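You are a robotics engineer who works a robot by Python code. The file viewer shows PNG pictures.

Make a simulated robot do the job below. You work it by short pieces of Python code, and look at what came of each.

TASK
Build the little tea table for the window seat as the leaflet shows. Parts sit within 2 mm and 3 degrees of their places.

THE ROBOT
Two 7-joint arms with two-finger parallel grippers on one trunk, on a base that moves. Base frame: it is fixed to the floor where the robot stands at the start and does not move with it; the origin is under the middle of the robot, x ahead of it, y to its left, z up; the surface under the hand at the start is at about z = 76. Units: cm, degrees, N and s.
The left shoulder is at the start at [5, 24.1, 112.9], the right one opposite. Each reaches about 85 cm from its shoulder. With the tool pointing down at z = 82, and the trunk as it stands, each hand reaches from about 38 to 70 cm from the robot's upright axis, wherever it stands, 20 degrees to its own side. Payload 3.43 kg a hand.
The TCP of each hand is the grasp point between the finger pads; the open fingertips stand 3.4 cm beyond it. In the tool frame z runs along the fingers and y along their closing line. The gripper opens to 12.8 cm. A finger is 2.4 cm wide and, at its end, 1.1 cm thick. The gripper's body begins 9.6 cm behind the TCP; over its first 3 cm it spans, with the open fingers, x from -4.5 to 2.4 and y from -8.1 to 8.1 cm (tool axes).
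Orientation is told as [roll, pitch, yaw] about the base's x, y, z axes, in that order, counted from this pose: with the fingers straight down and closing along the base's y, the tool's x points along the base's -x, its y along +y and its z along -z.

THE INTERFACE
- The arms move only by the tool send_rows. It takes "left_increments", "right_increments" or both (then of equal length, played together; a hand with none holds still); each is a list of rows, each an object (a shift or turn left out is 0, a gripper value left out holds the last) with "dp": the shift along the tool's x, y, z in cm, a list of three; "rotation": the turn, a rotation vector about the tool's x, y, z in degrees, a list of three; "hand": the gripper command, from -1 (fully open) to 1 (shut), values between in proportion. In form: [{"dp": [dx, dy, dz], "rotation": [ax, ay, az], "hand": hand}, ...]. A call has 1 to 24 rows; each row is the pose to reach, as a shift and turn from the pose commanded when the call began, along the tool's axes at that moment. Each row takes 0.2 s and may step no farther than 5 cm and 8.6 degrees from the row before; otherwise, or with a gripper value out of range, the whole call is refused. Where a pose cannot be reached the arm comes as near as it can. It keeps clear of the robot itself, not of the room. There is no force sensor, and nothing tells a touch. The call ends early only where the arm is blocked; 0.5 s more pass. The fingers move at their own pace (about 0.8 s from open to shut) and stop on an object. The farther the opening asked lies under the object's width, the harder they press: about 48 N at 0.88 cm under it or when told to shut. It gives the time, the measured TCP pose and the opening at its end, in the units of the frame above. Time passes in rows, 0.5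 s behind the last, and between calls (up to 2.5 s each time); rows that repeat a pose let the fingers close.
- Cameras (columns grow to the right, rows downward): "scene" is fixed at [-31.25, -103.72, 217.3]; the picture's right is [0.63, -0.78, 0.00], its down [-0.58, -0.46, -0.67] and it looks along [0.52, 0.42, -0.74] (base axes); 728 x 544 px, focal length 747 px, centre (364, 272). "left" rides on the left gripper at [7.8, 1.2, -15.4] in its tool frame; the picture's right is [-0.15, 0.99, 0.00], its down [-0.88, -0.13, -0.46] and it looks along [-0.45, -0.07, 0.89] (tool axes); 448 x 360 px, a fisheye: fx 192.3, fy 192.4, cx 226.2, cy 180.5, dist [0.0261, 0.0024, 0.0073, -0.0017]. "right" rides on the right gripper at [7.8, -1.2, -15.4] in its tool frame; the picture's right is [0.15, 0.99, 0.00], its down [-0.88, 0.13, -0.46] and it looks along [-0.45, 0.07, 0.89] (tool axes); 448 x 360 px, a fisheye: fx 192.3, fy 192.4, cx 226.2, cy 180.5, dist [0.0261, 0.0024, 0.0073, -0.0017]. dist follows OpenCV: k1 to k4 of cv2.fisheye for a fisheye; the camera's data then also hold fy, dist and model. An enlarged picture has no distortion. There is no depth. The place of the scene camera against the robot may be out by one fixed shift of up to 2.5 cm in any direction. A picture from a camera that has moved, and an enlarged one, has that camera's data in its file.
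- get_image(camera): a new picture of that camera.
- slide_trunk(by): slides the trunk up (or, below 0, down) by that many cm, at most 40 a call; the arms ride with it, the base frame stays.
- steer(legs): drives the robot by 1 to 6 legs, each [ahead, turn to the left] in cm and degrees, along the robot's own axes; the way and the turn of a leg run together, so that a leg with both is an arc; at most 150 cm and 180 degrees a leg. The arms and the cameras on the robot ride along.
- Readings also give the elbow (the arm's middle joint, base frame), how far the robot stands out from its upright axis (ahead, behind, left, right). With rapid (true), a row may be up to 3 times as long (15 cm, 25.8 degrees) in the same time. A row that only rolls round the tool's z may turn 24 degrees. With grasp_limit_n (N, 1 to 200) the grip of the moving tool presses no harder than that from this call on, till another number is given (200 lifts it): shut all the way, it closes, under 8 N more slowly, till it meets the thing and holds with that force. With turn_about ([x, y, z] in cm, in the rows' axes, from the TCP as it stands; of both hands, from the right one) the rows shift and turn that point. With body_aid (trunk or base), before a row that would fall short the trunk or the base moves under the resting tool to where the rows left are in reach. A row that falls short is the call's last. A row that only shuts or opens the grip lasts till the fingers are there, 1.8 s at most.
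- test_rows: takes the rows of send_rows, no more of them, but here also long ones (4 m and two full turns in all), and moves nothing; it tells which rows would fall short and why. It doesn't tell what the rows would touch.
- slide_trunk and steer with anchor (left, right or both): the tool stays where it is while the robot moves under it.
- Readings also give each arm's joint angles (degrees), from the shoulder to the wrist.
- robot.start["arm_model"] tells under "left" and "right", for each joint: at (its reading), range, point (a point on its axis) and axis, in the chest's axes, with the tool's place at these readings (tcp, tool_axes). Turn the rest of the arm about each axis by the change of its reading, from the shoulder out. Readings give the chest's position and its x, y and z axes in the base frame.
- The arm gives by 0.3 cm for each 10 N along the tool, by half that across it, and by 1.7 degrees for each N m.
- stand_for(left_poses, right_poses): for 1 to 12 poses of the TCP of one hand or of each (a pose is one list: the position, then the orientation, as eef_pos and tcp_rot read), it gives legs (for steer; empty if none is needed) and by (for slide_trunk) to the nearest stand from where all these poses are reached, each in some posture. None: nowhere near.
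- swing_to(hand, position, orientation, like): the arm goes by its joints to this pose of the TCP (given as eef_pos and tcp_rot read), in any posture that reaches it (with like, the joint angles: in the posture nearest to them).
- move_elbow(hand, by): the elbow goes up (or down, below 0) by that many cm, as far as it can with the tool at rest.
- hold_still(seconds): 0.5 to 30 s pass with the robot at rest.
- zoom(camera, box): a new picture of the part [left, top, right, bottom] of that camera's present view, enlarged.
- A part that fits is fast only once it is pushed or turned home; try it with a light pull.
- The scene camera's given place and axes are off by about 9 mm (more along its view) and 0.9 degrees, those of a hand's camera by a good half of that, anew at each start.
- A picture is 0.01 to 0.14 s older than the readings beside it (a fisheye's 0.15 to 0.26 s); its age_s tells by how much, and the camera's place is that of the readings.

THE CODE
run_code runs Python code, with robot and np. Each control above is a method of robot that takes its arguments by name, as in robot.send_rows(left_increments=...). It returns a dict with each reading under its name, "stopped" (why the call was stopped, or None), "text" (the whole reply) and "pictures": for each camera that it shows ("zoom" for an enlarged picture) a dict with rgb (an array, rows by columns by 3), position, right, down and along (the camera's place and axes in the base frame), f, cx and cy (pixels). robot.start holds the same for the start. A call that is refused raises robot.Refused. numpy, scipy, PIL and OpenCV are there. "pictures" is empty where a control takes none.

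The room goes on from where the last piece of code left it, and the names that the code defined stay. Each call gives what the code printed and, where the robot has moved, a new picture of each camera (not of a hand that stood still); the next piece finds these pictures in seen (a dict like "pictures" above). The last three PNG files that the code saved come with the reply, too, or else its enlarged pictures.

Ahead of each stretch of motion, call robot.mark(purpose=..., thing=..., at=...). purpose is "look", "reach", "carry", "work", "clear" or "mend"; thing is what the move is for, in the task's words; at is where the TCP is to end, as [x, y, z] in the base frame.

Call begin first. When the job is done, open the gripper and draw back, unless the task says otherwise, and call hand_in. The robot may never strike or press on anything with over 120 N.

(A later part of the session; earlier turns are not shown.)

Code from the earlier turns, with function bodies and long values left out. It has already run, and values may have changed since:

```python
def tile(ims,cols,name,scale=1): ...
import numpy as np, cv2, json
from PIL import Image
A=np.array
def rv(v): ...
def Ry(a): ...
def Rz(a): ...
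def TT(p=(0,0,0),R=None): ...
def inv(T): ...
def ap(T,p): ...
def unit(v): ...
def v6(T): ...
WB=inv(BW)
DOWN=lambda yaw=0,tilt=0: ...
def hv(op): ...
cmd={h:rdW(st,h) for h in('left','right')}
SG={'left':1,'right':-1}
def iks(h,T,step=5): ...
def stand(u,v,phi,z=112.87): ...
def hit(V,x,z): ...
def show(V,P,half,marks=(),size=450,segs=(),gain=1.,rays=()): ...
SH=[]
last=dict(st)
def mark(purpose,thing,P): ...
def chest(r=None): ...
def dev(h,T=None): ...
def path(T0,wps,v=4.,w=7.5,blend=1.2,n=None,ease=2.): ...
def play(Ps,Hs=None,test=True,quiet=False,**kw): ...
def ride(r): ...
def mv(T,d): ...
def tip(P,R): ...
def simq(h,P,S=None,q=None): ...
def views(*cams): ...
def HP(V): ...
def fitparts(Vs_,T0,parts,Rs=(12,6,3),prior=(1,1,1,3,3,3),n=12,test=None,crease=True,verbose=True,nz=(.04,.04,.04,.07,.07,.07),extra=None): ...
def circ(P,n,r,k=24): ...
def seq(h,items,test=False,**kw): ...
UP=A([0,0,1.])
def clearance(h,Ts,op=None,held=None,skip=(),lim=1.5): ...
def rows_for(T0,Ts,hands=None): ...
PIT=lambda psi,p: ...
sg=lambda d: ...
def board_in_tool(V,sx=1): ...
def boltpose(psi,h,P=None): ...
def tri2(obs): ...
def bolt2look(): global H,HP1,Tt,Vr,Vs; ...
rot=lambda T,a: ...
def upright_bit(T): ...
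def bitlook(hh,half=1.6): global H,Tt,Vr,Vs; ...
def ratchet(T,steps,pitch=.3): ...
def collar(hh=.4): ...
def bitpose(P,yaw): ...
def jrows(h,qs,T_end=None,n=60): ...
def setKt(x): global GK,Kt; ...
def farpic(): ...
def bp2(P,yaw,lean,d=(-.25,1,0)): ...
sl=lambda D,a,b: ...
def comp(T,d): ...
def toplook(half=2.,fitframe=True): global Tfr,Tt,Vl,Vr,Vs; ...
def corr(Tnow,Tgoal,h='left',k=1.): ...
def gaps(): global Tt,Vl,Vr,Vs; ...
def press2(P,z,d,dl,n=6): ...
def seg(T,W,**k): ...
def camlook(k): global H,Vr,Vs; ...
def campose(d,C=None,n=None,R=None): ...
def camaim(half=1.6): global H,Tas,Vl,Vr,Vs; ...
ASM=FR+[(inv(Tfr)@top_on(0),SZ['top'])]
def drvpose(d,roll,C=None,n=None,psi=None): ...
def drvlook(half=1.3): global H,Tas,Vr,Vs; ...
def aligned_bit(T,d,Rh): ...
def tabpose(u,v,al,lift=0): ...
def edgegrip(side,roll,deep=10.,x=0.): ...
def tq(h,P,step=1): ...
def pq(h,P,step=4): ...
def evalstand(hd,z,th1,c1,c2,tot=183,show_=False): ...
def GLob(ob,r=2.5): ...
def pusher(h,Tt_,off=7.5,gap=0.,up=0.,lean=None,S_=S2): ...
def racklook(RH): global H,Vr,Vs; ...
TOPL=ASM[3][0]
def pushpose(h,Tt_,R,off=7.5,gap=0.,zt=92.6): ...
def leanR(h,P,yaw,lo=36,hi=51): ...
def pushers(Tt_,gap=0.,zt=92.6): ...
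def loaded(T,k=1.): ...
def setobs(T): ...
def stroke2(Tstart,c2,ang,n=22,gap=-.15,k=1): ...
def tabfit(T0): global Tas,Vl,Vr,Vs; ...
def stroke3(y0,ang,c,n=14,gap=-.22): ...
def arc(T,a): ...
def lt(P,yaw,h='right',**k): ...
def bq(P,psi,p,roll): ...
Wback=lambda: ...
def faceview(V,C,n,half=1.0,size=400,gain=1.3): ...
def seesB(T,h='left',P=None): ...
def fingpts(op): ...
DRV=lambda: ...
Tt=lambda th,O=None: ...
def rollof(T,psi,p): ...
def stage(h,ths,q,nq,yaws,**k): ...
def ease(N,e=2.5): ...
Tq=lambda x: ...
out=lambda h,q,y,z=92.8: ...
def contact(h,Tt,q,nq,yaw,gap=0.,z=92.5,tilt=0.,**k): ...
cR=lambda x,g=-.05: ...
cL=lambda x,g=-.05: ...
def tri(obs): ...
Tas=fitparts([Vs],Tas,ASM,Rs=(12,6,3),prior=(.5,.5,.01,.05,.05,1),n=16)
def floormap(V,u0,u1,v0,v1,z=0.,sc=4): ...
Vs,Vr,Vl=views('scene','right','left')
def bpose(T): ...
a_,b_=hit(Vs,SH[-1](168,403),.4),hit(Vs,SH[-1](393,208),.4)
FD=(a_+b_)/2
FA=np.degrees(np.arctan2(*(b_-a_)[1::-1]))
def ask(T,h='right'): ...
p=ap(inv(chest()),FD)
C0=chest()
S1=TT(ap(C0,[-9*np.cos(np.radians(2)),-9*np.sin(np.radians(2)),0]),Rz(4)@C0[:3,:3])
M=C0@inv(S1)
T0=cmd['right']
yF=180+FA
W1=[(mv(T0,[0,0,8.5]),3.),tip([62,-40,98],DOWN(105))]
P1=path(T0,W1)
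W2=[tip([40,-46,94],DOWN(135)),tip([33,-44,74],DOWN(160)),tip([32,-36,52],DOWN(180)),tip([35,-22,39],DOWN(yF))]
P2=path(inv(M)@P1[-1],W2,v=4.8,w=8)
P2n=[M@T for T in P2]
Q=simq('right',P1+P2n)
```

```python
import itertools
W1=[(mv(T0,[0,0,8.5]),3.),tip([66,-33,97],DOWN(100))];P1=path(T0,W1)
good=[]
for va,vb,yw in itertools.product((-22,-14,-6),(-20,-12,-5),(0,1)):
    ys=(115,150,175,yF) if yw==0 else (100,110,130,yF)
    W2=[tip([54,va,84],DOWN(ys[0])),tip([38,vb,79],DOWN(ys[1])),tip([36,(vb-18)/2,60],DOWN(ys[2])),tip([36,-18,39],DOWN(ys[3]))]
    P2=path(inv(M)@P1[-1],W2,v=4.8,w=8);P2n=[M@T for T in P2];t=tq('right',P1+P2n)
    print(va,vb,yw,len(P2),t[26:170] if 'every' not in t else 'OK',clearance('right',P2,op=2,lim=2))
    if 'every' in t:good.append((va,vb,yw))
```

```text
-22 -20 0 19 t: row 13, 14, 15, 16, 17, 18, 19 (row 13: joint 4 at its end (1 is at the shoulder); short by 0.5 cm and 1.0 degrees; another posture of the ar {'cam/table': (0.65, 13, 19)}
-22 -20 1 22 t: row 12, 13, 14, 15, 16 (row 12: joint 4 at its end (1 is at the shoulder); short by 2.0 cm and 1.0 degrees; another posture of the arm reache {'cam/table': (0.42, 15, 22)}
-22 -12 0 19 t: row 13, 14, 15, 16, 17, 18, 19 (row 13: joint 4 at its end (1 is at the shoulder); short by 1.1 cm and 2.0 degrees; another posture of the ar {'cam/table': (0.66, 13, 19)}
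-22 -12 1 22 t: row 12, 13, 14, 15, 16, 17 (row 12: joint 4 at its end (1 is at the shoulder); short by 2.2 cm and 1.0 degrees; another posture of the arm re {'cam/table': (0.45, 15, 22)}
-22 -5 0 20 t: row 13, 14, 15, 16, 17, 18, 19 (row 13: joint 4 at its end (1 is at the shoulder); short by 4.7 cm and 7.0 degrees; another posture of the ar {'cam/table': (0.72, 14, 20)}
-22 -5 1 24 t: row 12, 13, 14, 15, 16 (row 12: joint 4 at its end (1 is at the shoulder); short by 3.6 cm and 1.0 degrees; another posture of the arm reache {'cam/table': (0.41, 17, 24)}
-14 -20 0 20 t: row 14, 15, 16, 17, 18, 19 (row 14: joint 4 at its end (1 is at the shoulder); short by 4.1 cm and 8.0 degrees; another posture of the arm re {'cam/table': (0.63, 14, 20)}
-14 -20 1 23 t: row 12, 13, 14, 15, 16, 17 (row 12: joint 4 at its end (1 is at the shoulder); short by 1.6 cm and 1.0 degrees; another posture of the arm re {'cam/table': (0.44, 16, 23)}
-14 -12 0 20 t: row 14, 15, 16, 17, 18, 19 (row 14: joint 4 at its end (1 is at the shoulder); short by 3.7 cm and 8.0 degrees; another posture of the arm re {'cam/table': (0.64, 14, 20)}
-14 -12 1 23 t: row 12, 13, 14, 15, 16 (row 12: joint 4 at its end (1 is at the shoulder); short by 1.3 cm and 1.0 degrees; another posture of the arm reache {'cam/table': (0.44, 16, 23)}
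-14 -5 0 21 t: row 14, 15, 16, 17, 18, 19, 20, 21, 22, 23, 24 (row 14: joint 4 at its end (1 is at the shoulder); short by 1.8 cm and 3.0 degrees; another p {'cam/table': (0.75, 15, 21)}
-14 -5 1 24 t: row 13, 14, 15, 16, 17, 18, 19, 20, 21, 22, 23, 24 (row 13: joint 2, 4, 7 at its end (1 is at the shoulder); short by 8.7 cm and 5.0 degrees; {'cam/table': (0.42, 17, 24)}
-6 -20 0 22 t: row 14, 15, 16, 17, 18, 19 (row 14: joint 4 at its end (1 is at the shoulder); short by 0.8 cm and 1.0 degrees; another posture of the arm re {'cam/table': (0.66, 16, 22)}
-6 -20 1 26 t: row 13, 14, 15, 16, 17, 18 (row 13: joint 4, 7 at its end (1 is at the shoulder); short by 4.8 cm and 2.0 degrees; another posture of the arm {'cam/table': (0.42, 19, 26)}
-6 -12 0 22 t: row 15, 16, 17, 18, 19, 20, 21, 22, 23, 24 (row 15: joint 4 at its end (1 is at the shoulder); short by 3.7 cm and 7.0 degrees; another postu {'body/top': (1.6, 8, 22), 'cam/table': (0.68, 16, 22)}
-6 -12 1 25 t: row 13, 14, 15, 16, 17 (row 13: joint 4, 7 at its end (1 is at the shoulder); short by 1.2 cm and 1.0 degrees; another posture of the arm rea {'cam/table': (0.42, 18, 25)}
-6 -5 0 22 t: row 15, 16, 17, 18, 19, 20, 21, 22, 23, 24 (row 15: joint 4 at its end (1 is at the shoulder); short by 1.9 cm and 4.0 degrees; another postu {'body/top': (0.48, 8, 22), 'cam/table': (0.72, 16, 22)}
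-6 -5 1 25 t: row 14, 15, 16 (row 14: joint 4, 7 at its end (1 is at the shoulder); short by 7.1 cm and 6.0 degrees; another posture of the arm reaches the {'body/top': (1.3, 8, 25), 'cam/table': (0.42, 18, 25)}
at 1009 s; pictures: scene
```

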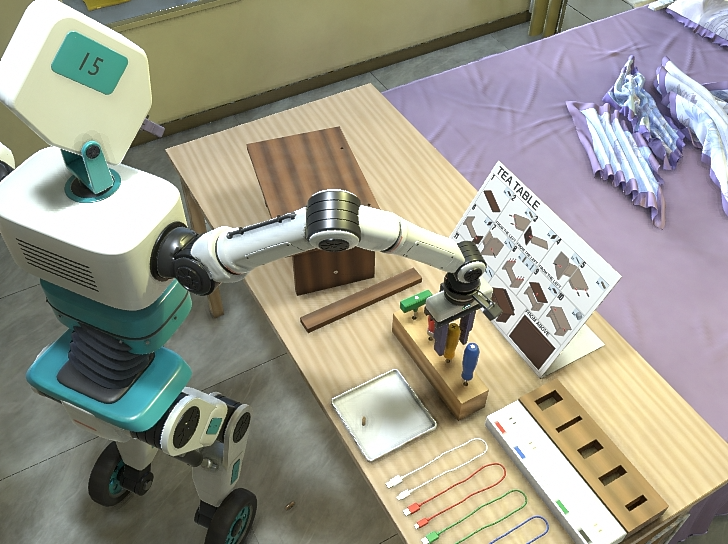

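```python
wp=lambda W,R:TT(A(W,float)+18.1*R[:,2],R)
print(ask(M@tip([*FD[:2],0],DOWN(FA))),'|',ask(M@tip([*FD[:2],0],DOWN(yF))))
good=[]
for v1,v2,ys in itertools.product((-28,-18,-10),(-28,-20,-12),((100,100,100,110,150,yF),(80,70,60,45,25,FA))):
    W2=[wp([56,v1,108],Ry(10)@DOWN(ys[0])),wp([46,(v1+v2)/2,99],Ry(22)@DOWN(ys[1])),wp([39,v2,91],Ry(15)@DOWN(ys[2])),wp([36,(v2-20)/2,78],Ry(5)@DOWN(ys[3])),wp([36,-19,67],DOWN(ys[4])),wp([37,-17,60],DOWN(ys[5]))]
    P2=path(inv(M)@P1[-1],W2,v=4.8,w=8);P2n=[M@T for T in P2];t=tq('right',P1+P2n)
    print(v1,v2,ys[-1]>100,len(P2),t[26:170] if 'every' not in t else 'OK',clearance('right',P2,op=2,lim=3))
```

```text
the last pose is in reach with the trunk moved by -30.0 cm; with body_aid the robot looks for a place from which the rows are in reach) | the last pose is in reach with the trunk moved by -30.0 cm; with body_aid the robot looks for a place from which the rows are in reach)
-28 -28 True 24 OK {'cam/table': (1.93, 14, 24)}
-28 -28 False 18 OK {}
-28 -20 True 24 OK {'cam/table': (1.97, 14, 24)}
-28 -20 False 18 OK {}
-28 -12 True 25 OK {'cam/table': (1.93, 15, 25)}
-28 -12 False 19 t: row 16, 17, 18, 19 (row 16: joint 2, 4 at its end (1 is at the shoulder); short by 4.2 cm and 4.0 degrees; another posture of the arm reaches {}
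-18 -28 True 26 OK {'cam/table': (1.87, 16, 26)}
-18 -28 False 20 OK {}
-18 -20 True 26 OK {'cam/table': (1.78, 16, 26)}
-18 -20 False 19 OK {}
-18 -12 True 26 OK {'cam/table': (1.81, 16, 26)}
-18 -12 False 19 t: row 16, 17, 18, 19, 20, 21 (row 16: joint 2, 7 at its end (1 is at the shoulder); short by 3.0 cm and 3.0 degrees; another posture of the arm {}
-10 -28 True 28 OK {'cam/table': (1.92, 18, 28)}
-10 -28 False 22 OK {}
-10 -20 True 27 t: row 15, 16, 17, 18, 19 (row 15: joint 3, 7 at its end (1 is at the shoulder); short by 3.5 cm and 3.0 degrees; another posture of the arm rea {'cam/table': (1.94, 17, 27)}
-10 -20 False 21 t: row 16, 17, 18 (row 16: joint 2, 4, 7 at its end (1 is at the shoulder); short by 2.9 cm and 3.0 degrees; another posture of the arm reaches  {}
-10 -12 True 27 OK {'cam/table': (1.87, 17, 27)}
-10 -12 False 21 t: row 16, 17, 18, 19, 20, 21, 22, 23, 24 (row 16: joint 2, 7 at its end (1 is at the shoulder); short by 5.8 cm and 6.0 degrees; another postur {}
at 1009 s; pictures: scene
```

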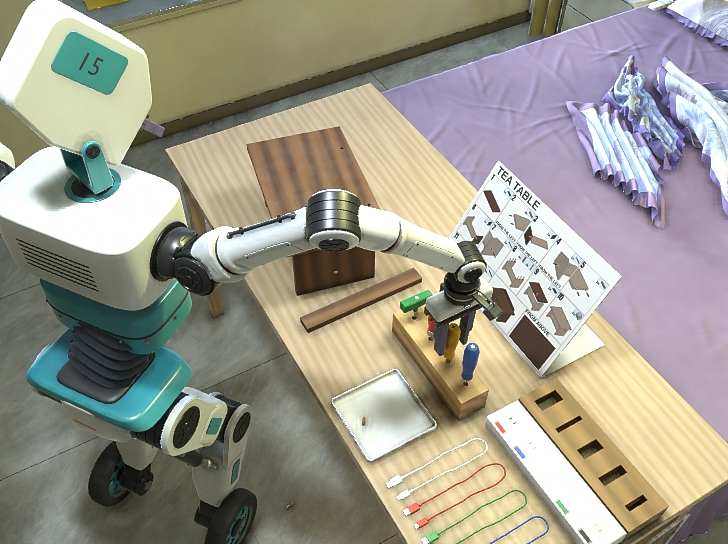

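```python
def Wdown(v1=-28,v2=-28,ys=(80,70,60,45,25,None)):
    return [wp([56,v1,108],Ry(10)@DOWN(ys[0])),wp([46,(v1+v2)/2,99],Ry(22)@DOWN(ys[1])),wp([39,v2,91],Ry(15)@DOWN(ys[2])),wp([36,(v2-20)/2,78],Ry(5)@DOWN(ys[3])),wp([36,-19,67],DOWN(ys[4])),wp([37,-17,60],DOWN(FA))]
W1=[(mv(T0,[0,0,8.5]),3.),tip([67,-34,98],DOWN(85))];P1=path(T0,W1)
P2=path(inv(M)@P1[-1],Wdown()+[tip([*FD[:2],31.5],DOWN(FA))],v=4.8,w=8);print(tq('right',P1+[M@T for T in P2])[:300])
assert 'every' in tq('right',P1+[M@T for T in P2])
mark('clear','screwdriver',P1[-1]);play({'right':P1},{'right':[None]*(len(P1)-1)+[hv(3.2)]})
mark('mend','dowel',tip([*FD[:2],0],DOWN(FA)))
ride(robot.steer(legs=[[-9,4]]));print(last['stands out'],ap(inv(chest()),FD))
```

```text
every row is in reach
R t 1010.7 tip [ 67. -34.  98.] dev [ 0.03 -0.2  -0.13  0.23  0.28 -0.3 ] cam  op 3.16 q [12, 143, -55, 100, -36, 60, 92]
chest [  6.99  -1.78 114.83   0.     0.    38.9 ]
L t 1012.1 tip [ 31.62  39.5  103.69] dev [ 0.22 -0.01 -0.1  -0.12  0.05 -0.06] cam  op 0.0 q [114, 57, -93, 138, -106, 80, 75]
R t 1012.1 tip [ 62.01 -36.01  98.07] dev [ 0.17 -0.16 -0.32  0.21  0.3  -0.2 ] cam  op 3.16 q [12, 143, -55, 100, -36, 60, 92]
[46.2, 28.0, 54.9, 70.5] [  20.41  -30.31 -114.43]
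at 1012 s; pictures: scene, right, left
```

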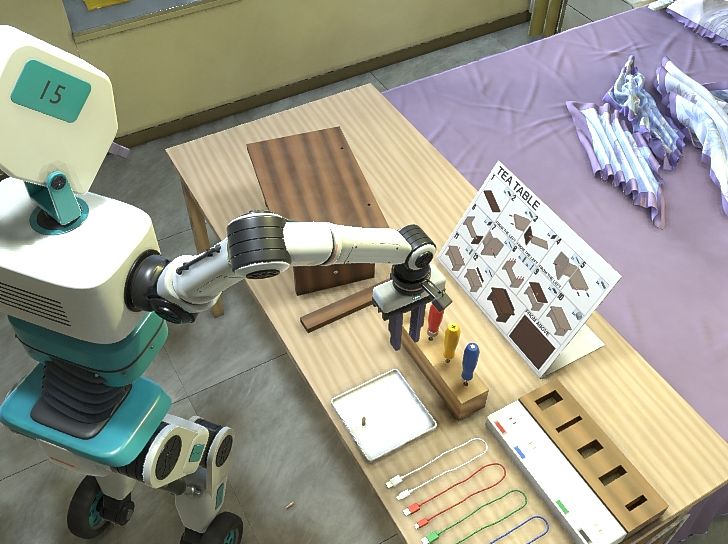

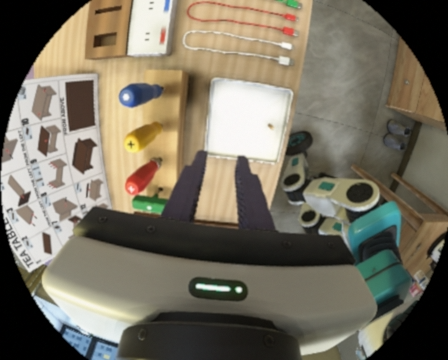

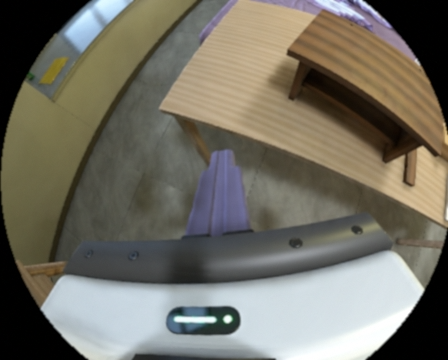

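```python
Vs,Vr,Vl=views('scene','right','left')
T_=fitparts([Vs,Vl,Vr],Tas,ASM,Rs=(12,6,3),prior=(.1,.1,.01,.05,.05,.2),n=16,nz=(.5,.5,.3,.5,.5,.5))
tile([floormap(V,-120,80,-100,160,sc=2.5) for V in(Vr,Vl)],2,'b.png')
P2=path(cmd['right'],Wdown(),v=4.8,w=8);print(len(P2),tq('right',P2+[tip([*FD[:2],31.5],DOWN(FA))])[:300],clearance('right',P2,op=3.2,lim=5))
print(last['left_elbow'],ap(WB,last['left_elbow']))
Image.fromarray(robot.zoom(camera='left',box=[0,200,110,340])['pictures']['zoom']['rgb']).save('c.png')
```

```text
fit [('scene', 90), ('left', 100), ('right', 0)] in 159 med 0.31 pos [69.59 16.62 81.55] d [-0.    0.    0.    0.02  0.01  0.01] sd [0.01 0.01 0.01 0.04 0.03 0.02] [ 0.03  0.15 -0.17  0.07  0.02 -0.11] [0. 0. 0. 0. 0. 0.]
18 every row is in reach {'body/table': (4.82, 10, 18)}
[12.46, 48.96, 122.45] [ -6.35  50.12 122.45]
at 1012 s; pictures: scene, b.png, c.png
```

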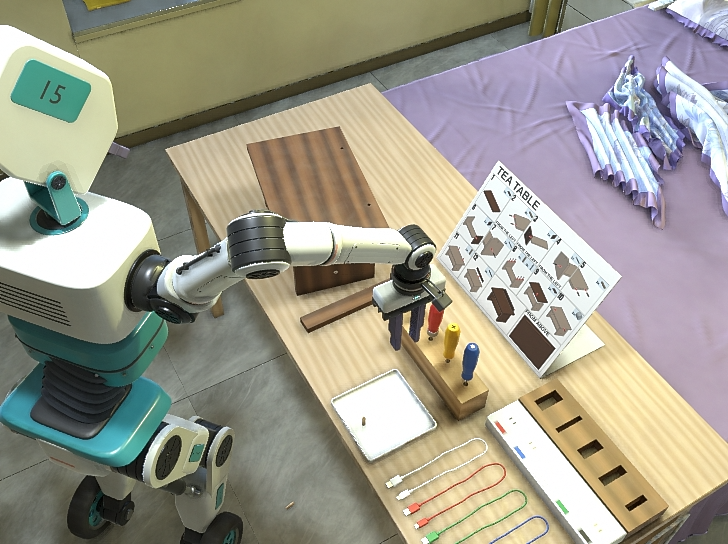

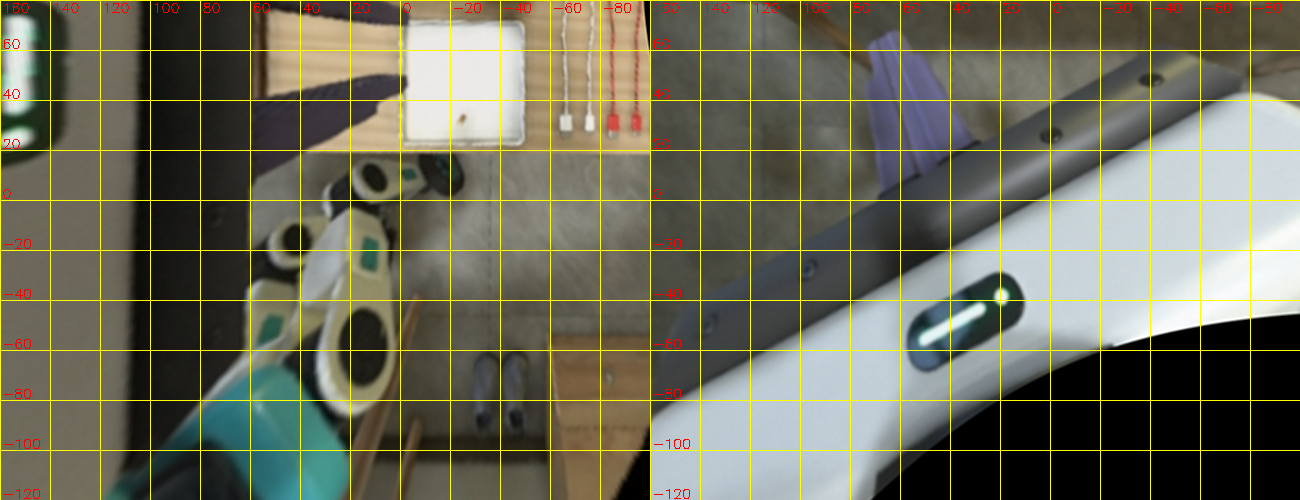

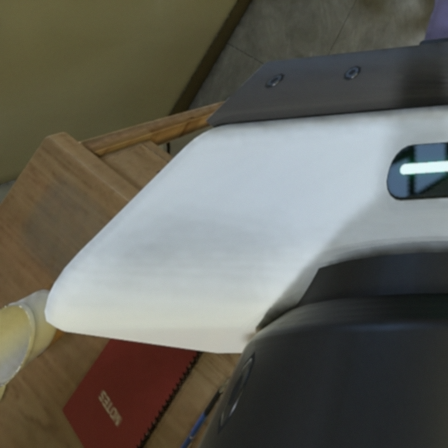

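```python
play({'right':P2},{'right':[hv(2.6)]+[None]*(len(P2)-1)})
print(ap(WB,last['right_elbow']),last['stands out'],last['trunk travel left (down, up)'])
print(tq('right',path(cmd['right'],[tip([*FD[:2],31.5],DOWN(FA))])))
```

```text
R t 1017.0 tip [ 37.  -17.   38.5] dev [-0.11  0.29 -0.1   0.15  0.24  0.09] cam  op 2.56 q [-23, 28, -27, 76, 18, -44, 48]
[ 27.36 -33.69  88.43] [46.2, 28.0, 54.8, 44.7] [-32.0, 8.1]
every row is in reach
at 1017 s; pictures: scene, right
```

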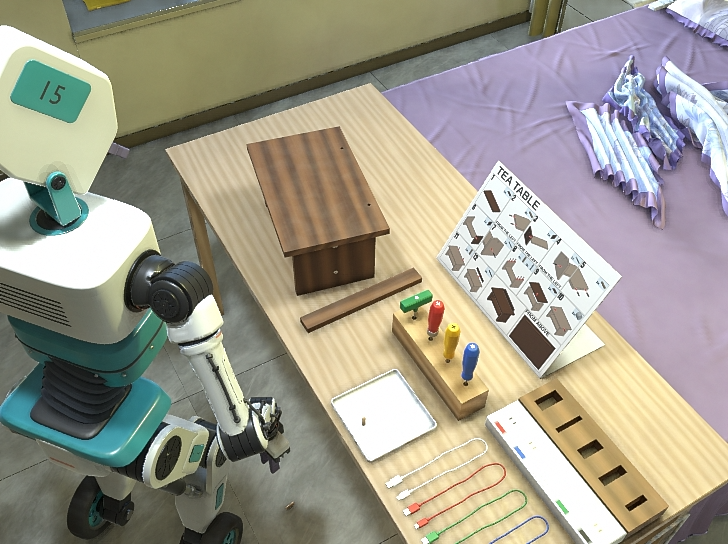

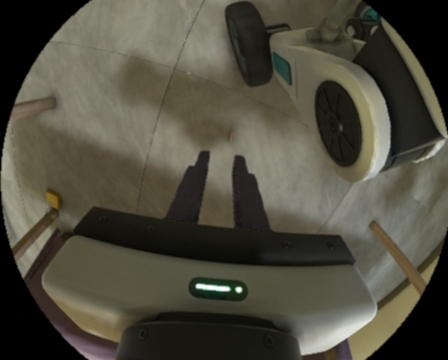

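```python
ride(robot.slide_trunk(by=-31.5));print(last['stands out'],ap(WB,last['right_elbow']))
Vs,Vr=views('scene','right')
tile([show(Vr,FD,3,size=600,gain=1.6,marks=[a_,b_])],1,'b.png')
```

```text
chest [  6.96  -1.7  104.9    0.     0.    38.9 ]
L t 1018.7 tip [31.58 39.59 93.81] dev [ 0.14 -0.15 -0.05 -0.12  0.05 -0.06] cam  op 0.0 q [115, 57, -92, 138, -106, 80, 75]
R t 1018.7 tip [ 36.96 -16.91  28.62] dev [-0.17  0.07  0.11  0.07  0.12  0.09] cam  op 2.56 q [-23, 29, -28, 76, 18, -43, 49]
[46.2, 28.0, 54.8, 45.1] [ 27.83 -33.98  78.43]
at 1019 s; pictures: scene, right, left, b.png
```

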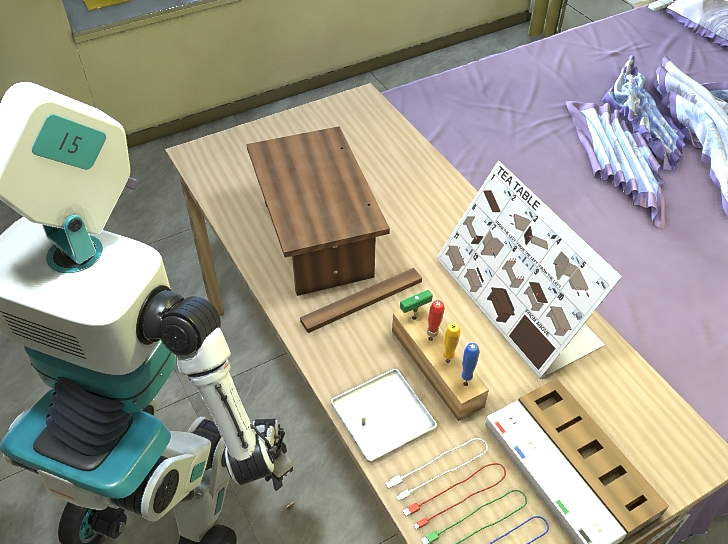

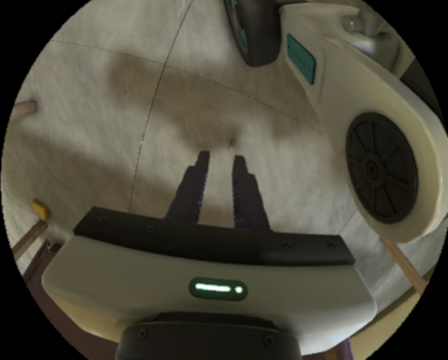

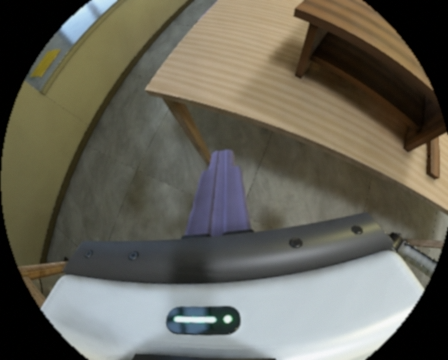

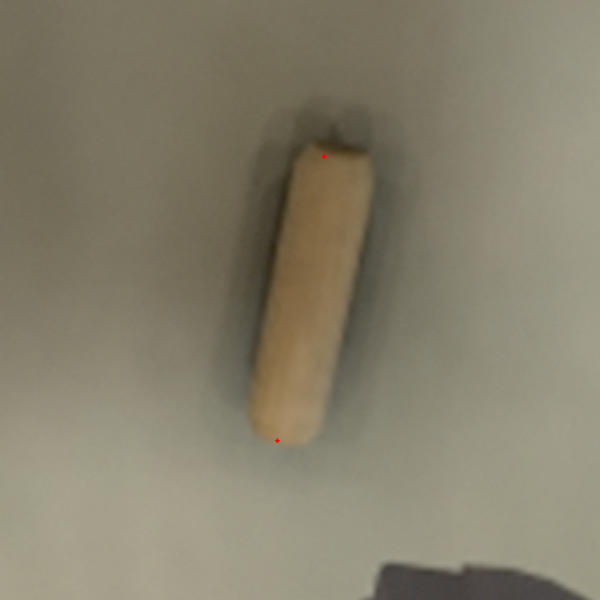

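```python
print(last['text'][:2500]);print(last['trunk travel left (down, up)'])
for k in last:
    if k not in('pictures','arm_model','hc','text'):print(k,last[k])
```

```text
time_s: 1018.7
left_eef_pos: [41.8, 24.8, 96.36]
left_tcp_rot: [0.1, 39.9, -172.7]
left_opening: 0.0
left_joint angles: [114.6, 56.7, -92.5, 138.4, -105.8, 79.9, 74.6]
left_elbow: [12.0, 49.09, 112.46]
right_eef_pos: [28.06, -29.15, 32.13]
right_tcp_rot: [0.1, 0.1, -7.3]
right_opening: 2.56
right_joint angles: [-22.6, 28.6, -28.1, 76.0, 18.2, -43.4, 49.0]
right_elbow: [13.44, -41.82, 78.43]
right hand out of reach, approached as far as the arm can: row 1 (row 1: the arm would meet the robot's body; short by 21.7 cm and 0.0 degrees)
trunk travel left (down, up): [-22.2, 17.9]
robot x, y, heading: [5.71, -4.08, 17.4]
stands out: [46.2, 28.0, 54.8, 45.1]
chest position: [5.85, -4.13, 104.9]
chest axes: [[0.9541, 0.2996, 0.0], [-0.2996, 0.9541, 0.0], [0.0, 0.0, 1.0]]
[-22.2, 17.9]
stopped None
time_s 1018.7
left_eef_pos [41.8, 24.8, 96.36]
left_tcp_rot [0.1, 39.9, -172.7]
left_opening 0.0
left_joint angles [114.6, 56.7, -92.5, 138.4, -105.8, 79.9, 74.6]
left_elbow [12.0, 49.09, 112.46]
right_eef_pos [28.06, -29.15, 32.13]
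right_tcp_rot [0.1, 0.1, -7.3]
right_opening 2.56
right_joint angles [-22.6, 28.6, -28.1, 76.0, 18.2, -43.4, 49.0]
right_elbow [13.44, -41.82, 78.43]
trunk travel left (down, up) [-22.2, 17.9]
robot x, y, heading [5.71, -4.08, 17.4]
stands out [46.2, 28.0, 54.8, 45.1]
chest position [5.85, -4.13, 104.9]
chest axes [[0.9541, 0.2996, 0.0], [-0.2996, 0.9541, 0.0], [0.0, 0.0, 1.0]]
left joints allow a turn about the tool's z of [250.0, -100.0]
right joints allow a turn about the tool's z of [40.0, -270.0]
stopped in row 1 (right hand) the arm was blocked; the commanded pose is now the measured one
right hand out of reach, approached as far as the arm can row 1 (row 1: the arm would meet the robot's body; short by 21.7 cm and 0.0 degrees)
at 1019 s; pictures: none, as the robot has not moved
```

```python
ax=unit([np.cos(np.radians(FA)),np.sin(np.radians(FA)),0]);G=FD-1.0*ax
print(ask(tip([*G[:2],0],DOWN(FA))),'|',ask(tip([*G[:2],3],DOWN(FA))),'|',ask(tip([G[0]+1,G[1]-1.5,5],DOWN(FA))))
T=tip([G[0]+1.2,G[1]-1.2,27],DOWN(FA));P=path(cmd['right'],[T]);print(tq('right',P))
play({'right':P})
r=robot.slide_trunk(by=-21.8);ride(r);print([l for l in r['text'].split('\n') if 'reach' in l],last['stands out'],ap(WB,last['right_elbow']))
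```

```text
no clear posture reaches the last pose from here; with body_aid the robot looks for a place from which the rows are in reach) | no clear posture reaches the last pose from here; with body_aid the robot looks for a place from which the rows are in reach) | the last pose is in reach with the trunk moved by -20.0 cm; with body_aid the robot looks for a place from which the rows are in reach)
every row is in reach
R t 1020.1 tip [ 42.14 -14.    27.  ] dev [-0.02  0.13 -0.    0.15  0.24  0.09] cam  op 2.56 q [-12, 26, -29, 65, 24, -44, 42]
chest [ 6.89 -1.72 83.31  0.    0.   38.9 ]
L t 1023.3 tip [31.52 39.57 72.22] dev [ 0.2   0.05 -0.23 -0.12  0.05 -0.06] cam  op 0.0 q [115, 57, -93, 138, -106, 80, 75]
R t 1023.3 tip [ 42.07 -14.02   5.41] dev [ 0.01  0.16 -0.17  0.15  0.24  0.09] cam  op 2.56 q [-11, 26, -30, 64, 24, -43, 42]
[] [46.2, 28.0, 54.8, 43.7] [ 31.08 -29.66  55.11]
at 1023 s; pictures: scene, right, left
```

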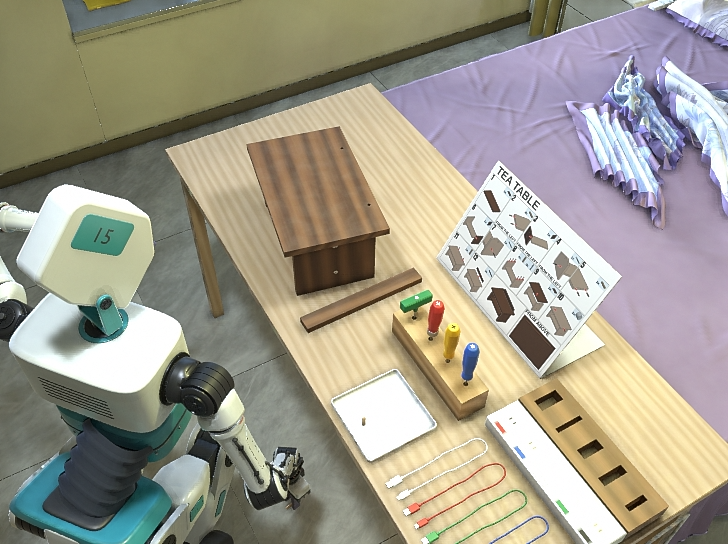

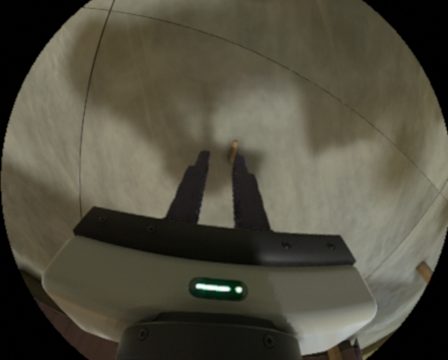

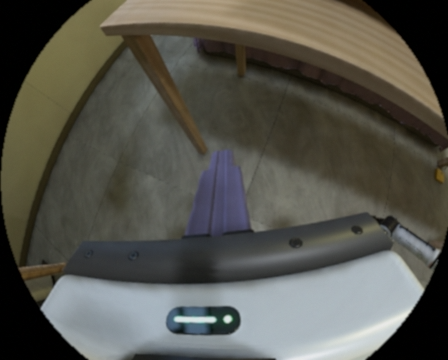

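```python
Vs,Vr=views('scene','right');H=HP(Vr)
tile([show(Vr,FD,2.5,size=700,gain=1.6,marks=[a_,b_])],1,'b.png')
for lean in(0,3,6,10):
    T=tip([*G[:2],0],rv(lean*np.cross(UP,ax))@DOWN(FA));print(lean,T[:3,2],tq('right',path(cmd['right'],[mv(T,[0,0,2]),T]))[:200])
```

```text
0 [ 0.  0. -1.] right hand would fall short: row 3, 4 (row 3: the arm would meet the robot's body; short by 1.9 cm and 0.0 degrees; no clear posture reaches the last pose from here; with body_aid the robot looks for 
3 [-0.05 -0.01 -1.  ] every row is in reach
6 [-0.1  -0.03 -0.99] every row is in reach
10 [-0.17 -0.04 -0.98] every row is in reach
at 1023 s; pictures: scene, b.png
```

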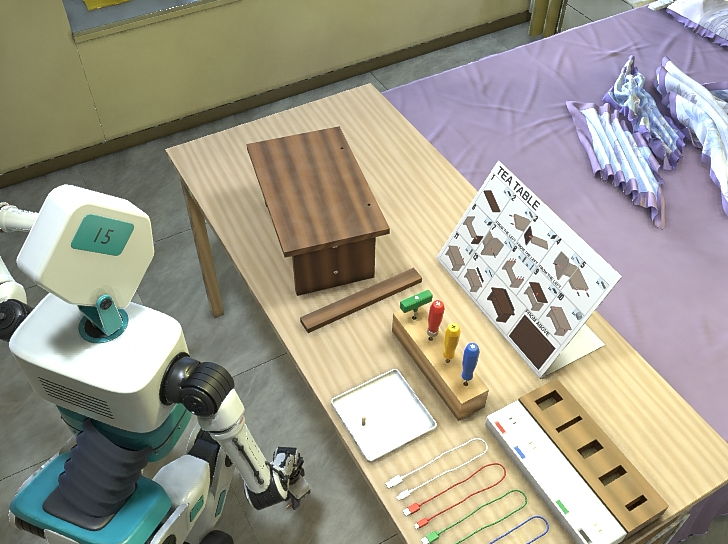

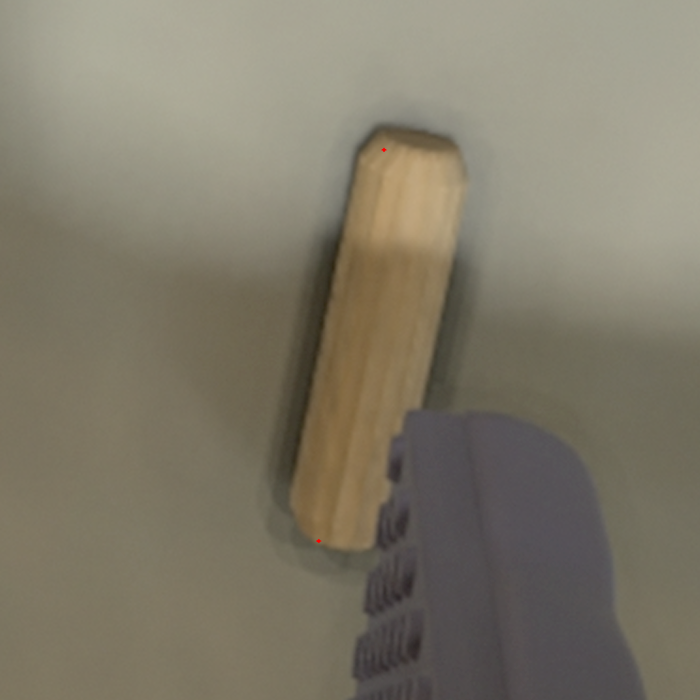

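```python
a2,b2=hit(Vr,SH[0](412,150),.4),hit(Vr,SH[0](345,538),.4);FD2=(a2+b2)/2;FA2=np.degrees(np.arctan2(*(b2-a2)[1::-1]));print(FD2,FA2,np.linalg.norm(b2-a2),dev('right',H))
ax=unit(b2-a2);G=FD2-1.0*ax-dev('right',H)[:3]*[1,1,0]
for l1,l2 in((0,2),(0,3),(0,4),(0,5),(1,3),(0,-3)):
    T=tip([*G[:2],0],rv(l2*ax)@rv(l1*np.cross(UP,ax))@DOWN(FA2));print(l1,l2,T[:3,2],tq('right',path(cmd['right'],[mv(T,[0,0,2]),mv(T,[0,0,-.2])]))[:140])
```

```text
[ 41.83 -12.37   0.4 ] 13.989642183122063 2.9212536266483373 [ 0.1   0.09 -0.22  0.18  0.26  0.01]
0 2 [-0.01  0.03 -1.  ] right hand would fall short: row 4 (row 4: the arm would meet the robot's body; short by 0.6 cm and 0.0 degrees; no clear posture reaches th
0 3 [-0.01  0.05 -1.  ] every row is in reach
0 4 [-0.02  0.07 -1.  ] every row is in reach
0 5 [-0.02  0.08 -1.  ] every row is in reach
1 3 [-0.03  0.05 -1.  ] every row is in reach
0 -3 [ 0.01 -0.05 -1.  ] right hand would fall short: row 2, 3, 4 (row 2: the arm would meet the robot's body; short by 1.2 cm and 1.0 degrees; no clear posture reac
at 1023 s; pictures: scene
```

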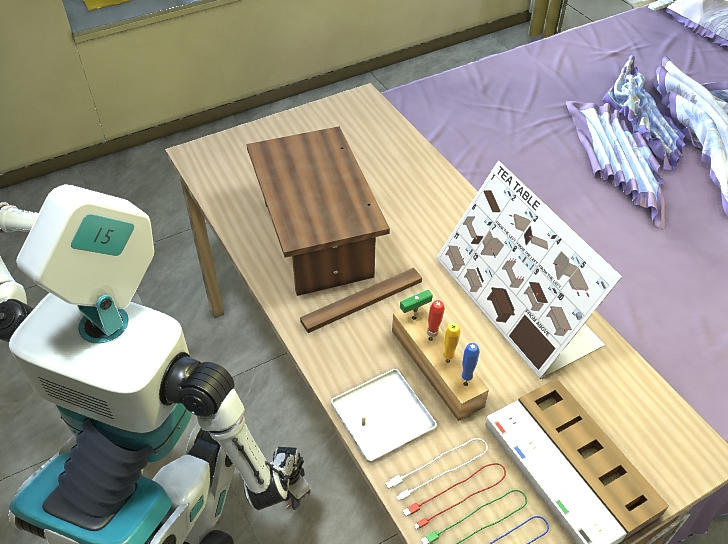

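```python
RF=rv(3.5*ax)@DOWN(FA2);T=tip([*G[:2],.27],RF)
P=path(cmd['right'],[mv(T,[0,0,1.8]),(T,1.)],v=2.5);play({'right':P+[P[-1]]*2},{'right':[hv(1.9)]+[None]*(len(P)+1)})
Vr,=views('right');H=HP(Vr);print(ap(H,[0,0,3.4]),ap(inv(H),a2),ap(inv(H),b2))
tile([show(Vr,ap(H,[-.5,0,3.2]),2.2,size=700,gain=1.8,marks=[a2,b2])],1,'b.png')
```

```text
R t 1025.0 tip [ 40.76 -12.71   0.27] dev [ 0.16  0.21 -0.17  0.19  0.05 -0.19] cam  op 1.86 q [-4, 19, -32, 42, 33, -30, 30]
[ 40.91 -12.56   0.12] [ 0.53 -0.03  3.12] [-2.4  -0.02  3.12]
at 1025 s; pictures: scene, right, b.png
```

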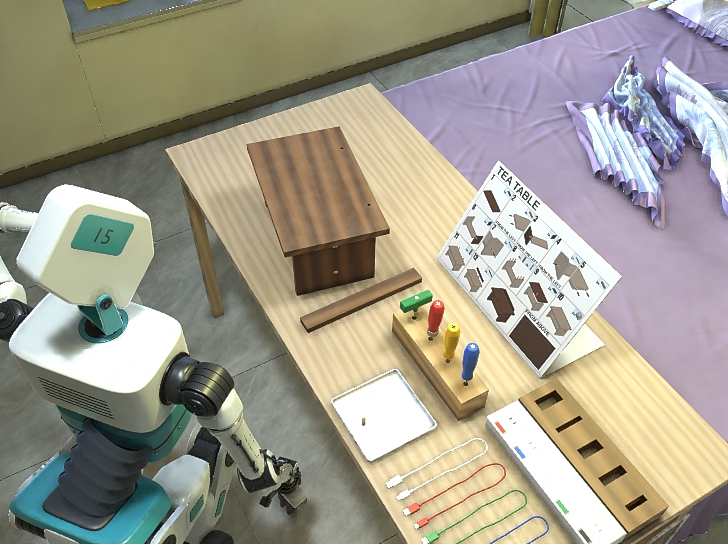

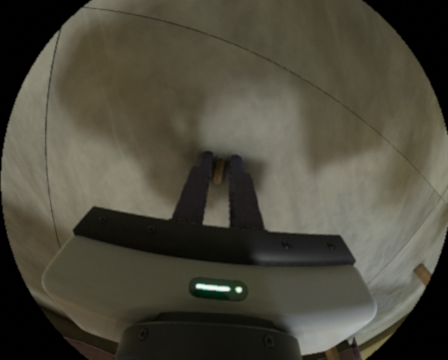

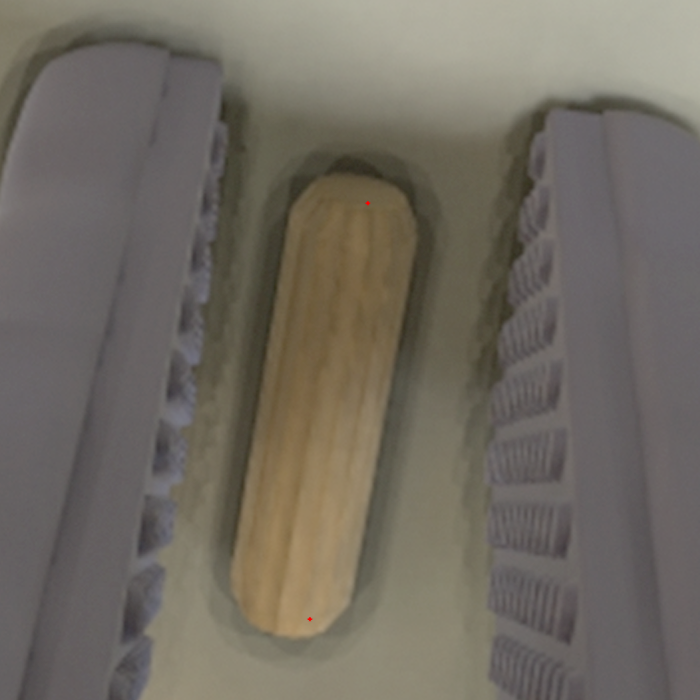

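```python
T=mv(cmd['right'],-.08*ax+[0,0,-.14])
seq('right',[(T,1,None),(None,1,None),(None,3,0)],grasp_limit_n=200)
assert .5<last['right_opening']<.85
seq('right',[(mv(T,[.6,-.6,3]),4,None),(None,1,None)])
Vr,=views('right');H=HP(Vr)
tile([show(Vr,ap(H,[-.5,0,3.2]),2.2,size=700,gain=1.8,marks=[ap(H,[.45,0,3.02]),ap(H,[-2.55,0,3.02])])],1,'b.png')
```

```text
R t 1026.5 tip [ 40.68 -12.73   0.13] dev [ 0.31 -0.33  0.03 -0.8  -0.1  -0.19] cam  op 0.63 q [-4, 19, -32, 42, 32, -30, 31]
R t 1028.5 tip [ 41.28 -13.33   3.13] dev [ 0.17  0.35 -0.19  0.15  0.24 -0.19] cam  op 0.63 q [-9, 23, -30, 55, 30, -36, 36]
at 1028 s; pictures: scene, right, b.png
```

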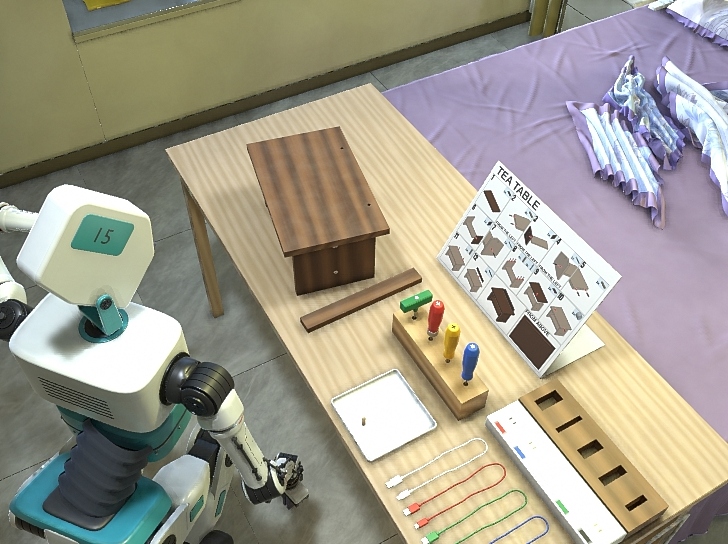

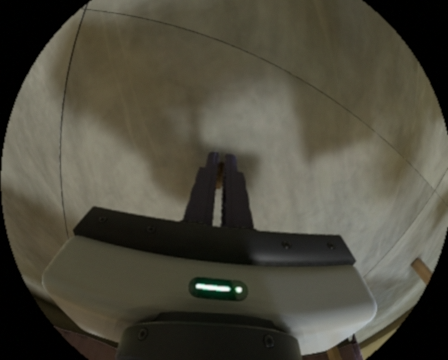

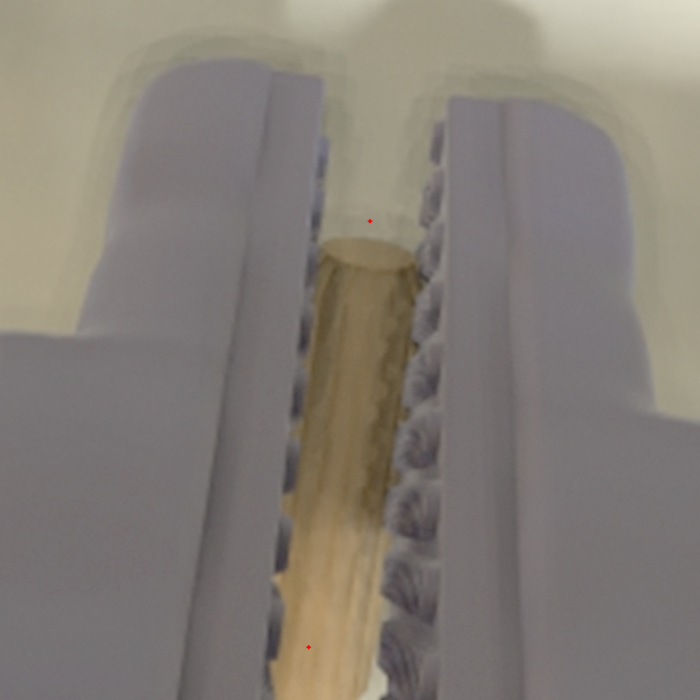

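```python
TP=Tas@TOPL;HL,HR_=sorted([ap(TP,[s*11,10.4,.9]) for s in(1,-1)],key=lambda p:-p[1]);psiT=np.degrees(np.arctan2(*(HL-HR_)[1::-1]));print(HL,HR_,psiT)
def marg(h,S,T,hi=None):
    Q=iks(h,inv(S)@T)
    if not len(Q):return None
    Q=Q[(Q[:,8]*SG[h]>22)|(Q[:,7]>25)]
    if hi is not None:Q=Q[(Q[:,1]>90)==hi]
    if not len(Q):return None
    q=Q[Q[:,10].argmax()];return int(q[10])
def arc(S,L,th):
    a=np.radians(th);d=[L*np.sin(a)/a,L*(1-np.cos(a))/a,0] if abs(th)>1e-6 else [L,0,0];return S@TT(d,Rz(th))
Sn=stand(6.9,-1.7,38.9,114.9);mid=(HL+HR_)/2
for legs in([(14,20)],[(14,10)],[(17,30)],[(6,40),(14,-25)],[(6,45),(18,-35)]):
    S=Sn
    for l in legs:S=arc(S,*l)
    out=[marg('right',S,tip(HR_+[0,0,1.8],PIT(psiT,0)),False),marg('right',S,tip([52.4,-37.6,78.5],DOWN(90))),marg('right',S,tip([69.3,-7.6,76.3],DOWN(180)))]
    out+=[marg('right',S,tip(P+[0,0,z],DOWN(y)),True) for P,z,y in((HL,2.5,150),(HL,7,150),(HR_,2.5,150),(HR_,7,150),(mid,4,psiT),(mid,4,psiT+180))]
    print(legs,v6(S)[[0,1,5]],'shoulder',ap(S,[5,-24.1,0])[:2].round(),out)
```

```text
[82.04 25.23 95.12] [77.48  3.7  95.13] 78.03877862173476
[(14, 20)] [16.06  8.8  58.9 ] shoulder [39.  1.] [31, 41, 22, 22, 22, 27, 24, 30, 30]
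[(14, 10)] [16.97  8.   48.9 ] shoulder [38. -4.] [37, 32, 22, 7, 7, 31, 26, 25, 25]
[(17, 30)] [16.8  11.88 68.9 ] shoulder [41.  8.] [21, 41, 24, 30, 27, 14, 13, 26, 26]
[(6, 40), (14, -25)] [15.5  16.06 53.9 ] shoulder [38.  6.] [27, 43, 28, 26, 24, 28, 24, 30, 30]
[(6, 45), (18, -35)] [16.79 19.67 48.9 ] shoulder [38.  8.] [26, 45, 29, 23, 24, 27, 25, 30, 30]
at 1028 s; pictures: none, as the robot has not moved
```

```python
mark('carry','dowel',tip(HR_+[0,0,1.8],PIT(psiT,0)))
r=robot.slide_trunk(by=31.6);ride(r);print([l for l in r['text'].split('\n') if 'reach' in l],ap(WB,last['right_elbow']))
S2=arc(chest(),14,20);Mb=chest()@inv(S2);Tins=tip(HR_+[0,0,1.8],PIT(psiT,0));Tc=Mb@mv(Tins,[-1,-2,7]);print(Tc[:3,3],ap(Tc,[0,0,-18.1]))
ps=psiT-20;r0=ps+180-FA2
for sg,(w3,p3,w4,p4) in itertools.product((1,-1),(([38,-30,90],75,[44,-40,101],40),([37,-34,88],55,[42,-44,100],20),([39,-28,91],90,[47,-36,104],55))):
    r1=360 if sg>0 else 0;f=lambda x:r0+(r1-r0)*x
    W=[wp([37,-19,67],PIT(ps,90)@Rz(f(.12))),wp([35,-25,78],PIT(ps,88)@Rz(f(.3))),wp(w3,Ry(10)@PIT(ps,p3)@Rz(f(.5))),wp(w4,Ry(8)@PIT(ps,p4)@Rz(f(.75))),Tc]
    P=path(cmd['right'],W,v=4.8,w=8);t=tq('right',P)
    print(sg,w3,len(P),t[26:170] if 'every' not in t else 'OK',clearance('right',P,lim=3))
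```

```text
chest [  6.96  -1.61 114.74   0.     0.    38.9 ]
L t 1032.9 tip [ 31.58  39.68 103.66] dev [ 0.14 -0.09 -0.25 -0.12  0.05 -0.06] cam  op 0.0 q [115, 57, -93, 138, -106, 80, 75]
R t 1032.9 tip [ 41.35 -13.22  34.57] dev [-0.01  0.25 -0.12  0.15  0.24 -0.19] cam  op 0.63 q [-9, 24, -31, 56, 30, -36, 37]
[] [ 31.35 -28.33  85.84]
[ 59.43 -31.89 103.93] [ 49.85 -47.25 103.93]
1 [38, -30, 90] 24 OK {'finger/table': (2.69, 13, 24)}
1 [37, -34, 88] 24 OK {'finger/table': (2.17, 13, 24)}
1 [39, -28, 91] 26 OK {'finger/table': (2.98, 13, 26)}
-1 [38, -30, 90] 34 OK {'finger/table': (2.44, 18, 34)}
-1 [37, -34, 88] 34 OK {'finger/table': (2.1, 18, 34)}
-1 [39, -28, 91] 35 OK {}
at 1033 s; pictures: scene, right, left
```

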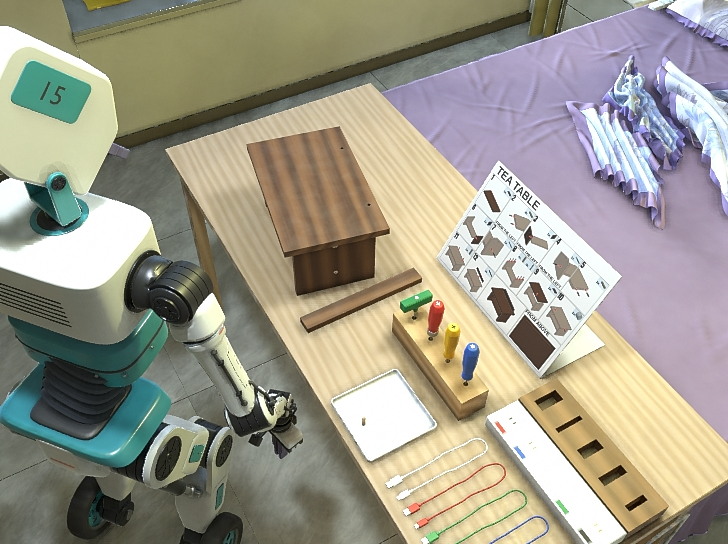

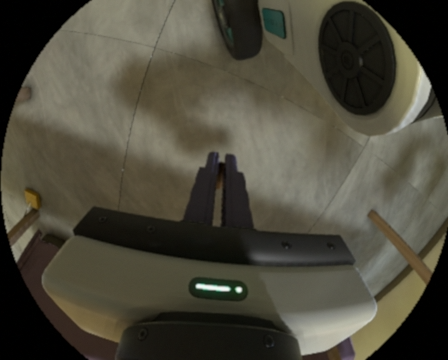

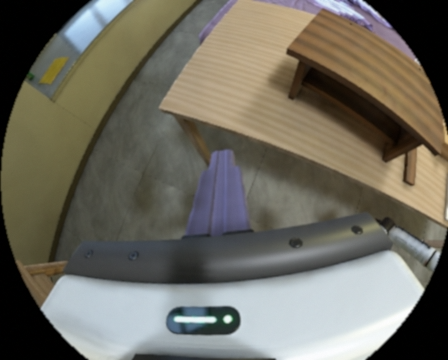

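```python
r1=360;f=lambda x:r0+(r1-r0)*x
W=[wp([37,-19,67],PIT(ps,90)@Rz(f(.12))),wp([35,-25,78],PIT(ps,88)@Rz(f(.3))),wp([37,-31,90],Ry(10)@PIT(ps,75)@Rz(f(.5))),wp([42,-41,101],Ry(10)@PIT(ps,40)@Rz(f(.75))),Tc]
P=path(cmd['right'],W,v=4.8,w=8);print(len(P),tq('right',P+[Mb@Tins]),clearance('right',P,lim=5))
Sw=[arc(chest(),14*x,20*x)@inv(chest()) for x in np.linspace(0,1,10)]
print(clearance('right',[m@Tc for m in Sw],lim=5),clearance('left',[m@cmd['left'] for m in Sw],lim=5),ap(Sw[-1]@WB,last['left_elbow']))
assert 'every' in tq('right',P+[Mb@Tins])
play({'right':P});print(ap(WB,last['right_elbow']))
```

```text
24 every row is in reach {'finger/table': (3.7, 13, 24), 'wrist/table': (3.75, 1, 24)}
{'body/drivers': (4.28, 6, 10), 'wrist/drivers': (2.94, 8, 10)} {} [-14.17  52.66 122.34]
R t 1038.1 tip [ 61.23 -29.01 103.93] dev [ 0.3  -0.02 -0.24  0.28  0.1  -0.14] cam  op 0.63 q [-35, 24, 86, 101, 128, -85, 116]
[ 22.83 -38.23  92.28]
at 1038 s; pictures: scene, right
```

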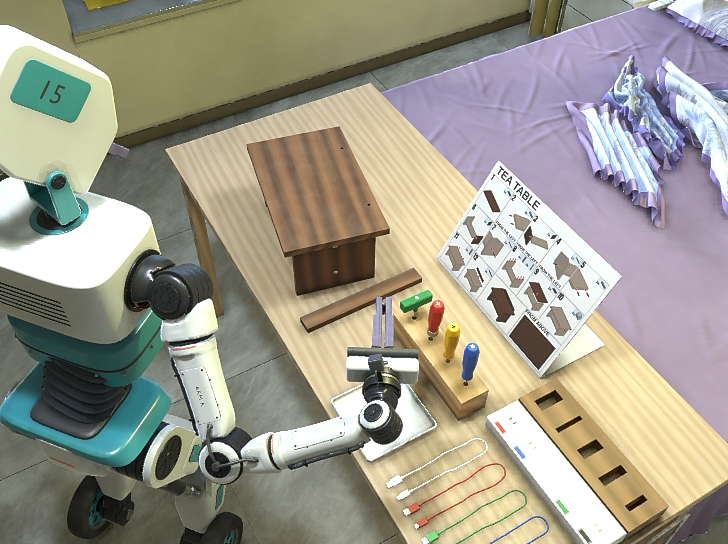

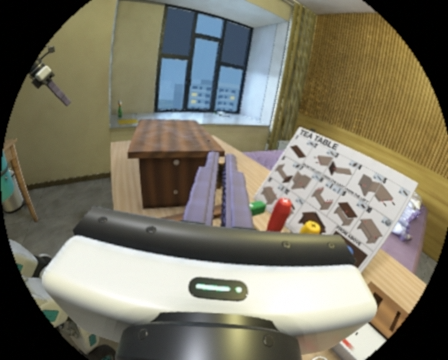

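```python
r=robot.steer(legs=[[14,20]]);ride(r);print([l for l in r['text'].split('\n') if 'stop' in l or 'bump' in l],ap(WB,last['right_elbow']))
Vs,Vr,Vl=views('scene','right','left')
Tas=fitparts([Vs,Vl,Vr],Tas,ASM,Rs=(12,6,3),prior=(.1,.1,.01,.05,.05,.2),n=16,nz=(.3,.3,.2,.3,.3,.3));H=HP(Vr)
Dt=A([-2.78,0,3.05]);sg=circ(ap(H,Dt+[.12,0,0]),H[:3,0],.4)+circ(ap(H,Dt),H[:3,0],.28)+circ(ap(H,Dt+[3,0,0]),H[:3,0],.28)
tile([show(Vr,ap(H,[-1,0,3]),2.2,size=450,gain=1.5,segs=sg),show(Vs,ap(H,[-1,0,3]),2.5,size=450,gain=1.5,segs=sg),show(Vl,ap(H,[-1,0,3]),3,size=450,gain=1.5,segs=sg)],3,'b.png')
```

```text
chest [ 16.13   8.74 114.73   0.     0.    59.1 ]
L t 1039.9 tip [ 25.03  56.15 103.54] dev [ 0.09 -0.16 -0.09 -0.08  0.07  0.  ] cam  op 0.0 q [115, 57, -93, 138, -106, 80, 75]
R t 1039.9 tip [ 76.57   1.93 103.81] dev [ 0.07 -0.08 -0.11  0.19  0.23 -0.34] cam  op 0.63 q [-35, 24, 86, 101, 128, -85, 116]
[] [ 43.66 -20.18  92.17]
fit [('scene', 117), ('left', 78), ('right', 49)] in 196 med 0.37 pos [69.6  16.62 81.55] d [ 0.    0.    0.   -0.05  0.   -0.01] sd [0.01 0.01 0.01 0.02 0.02 0.02] [-0.26 -0.15 -0.27 -0.42  0.38 -0.35] [-0.02 -0.17 -0.13 -0.1   0.17 -0.11]
at 1040 s; pictures: scene, right, left, b.png
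```

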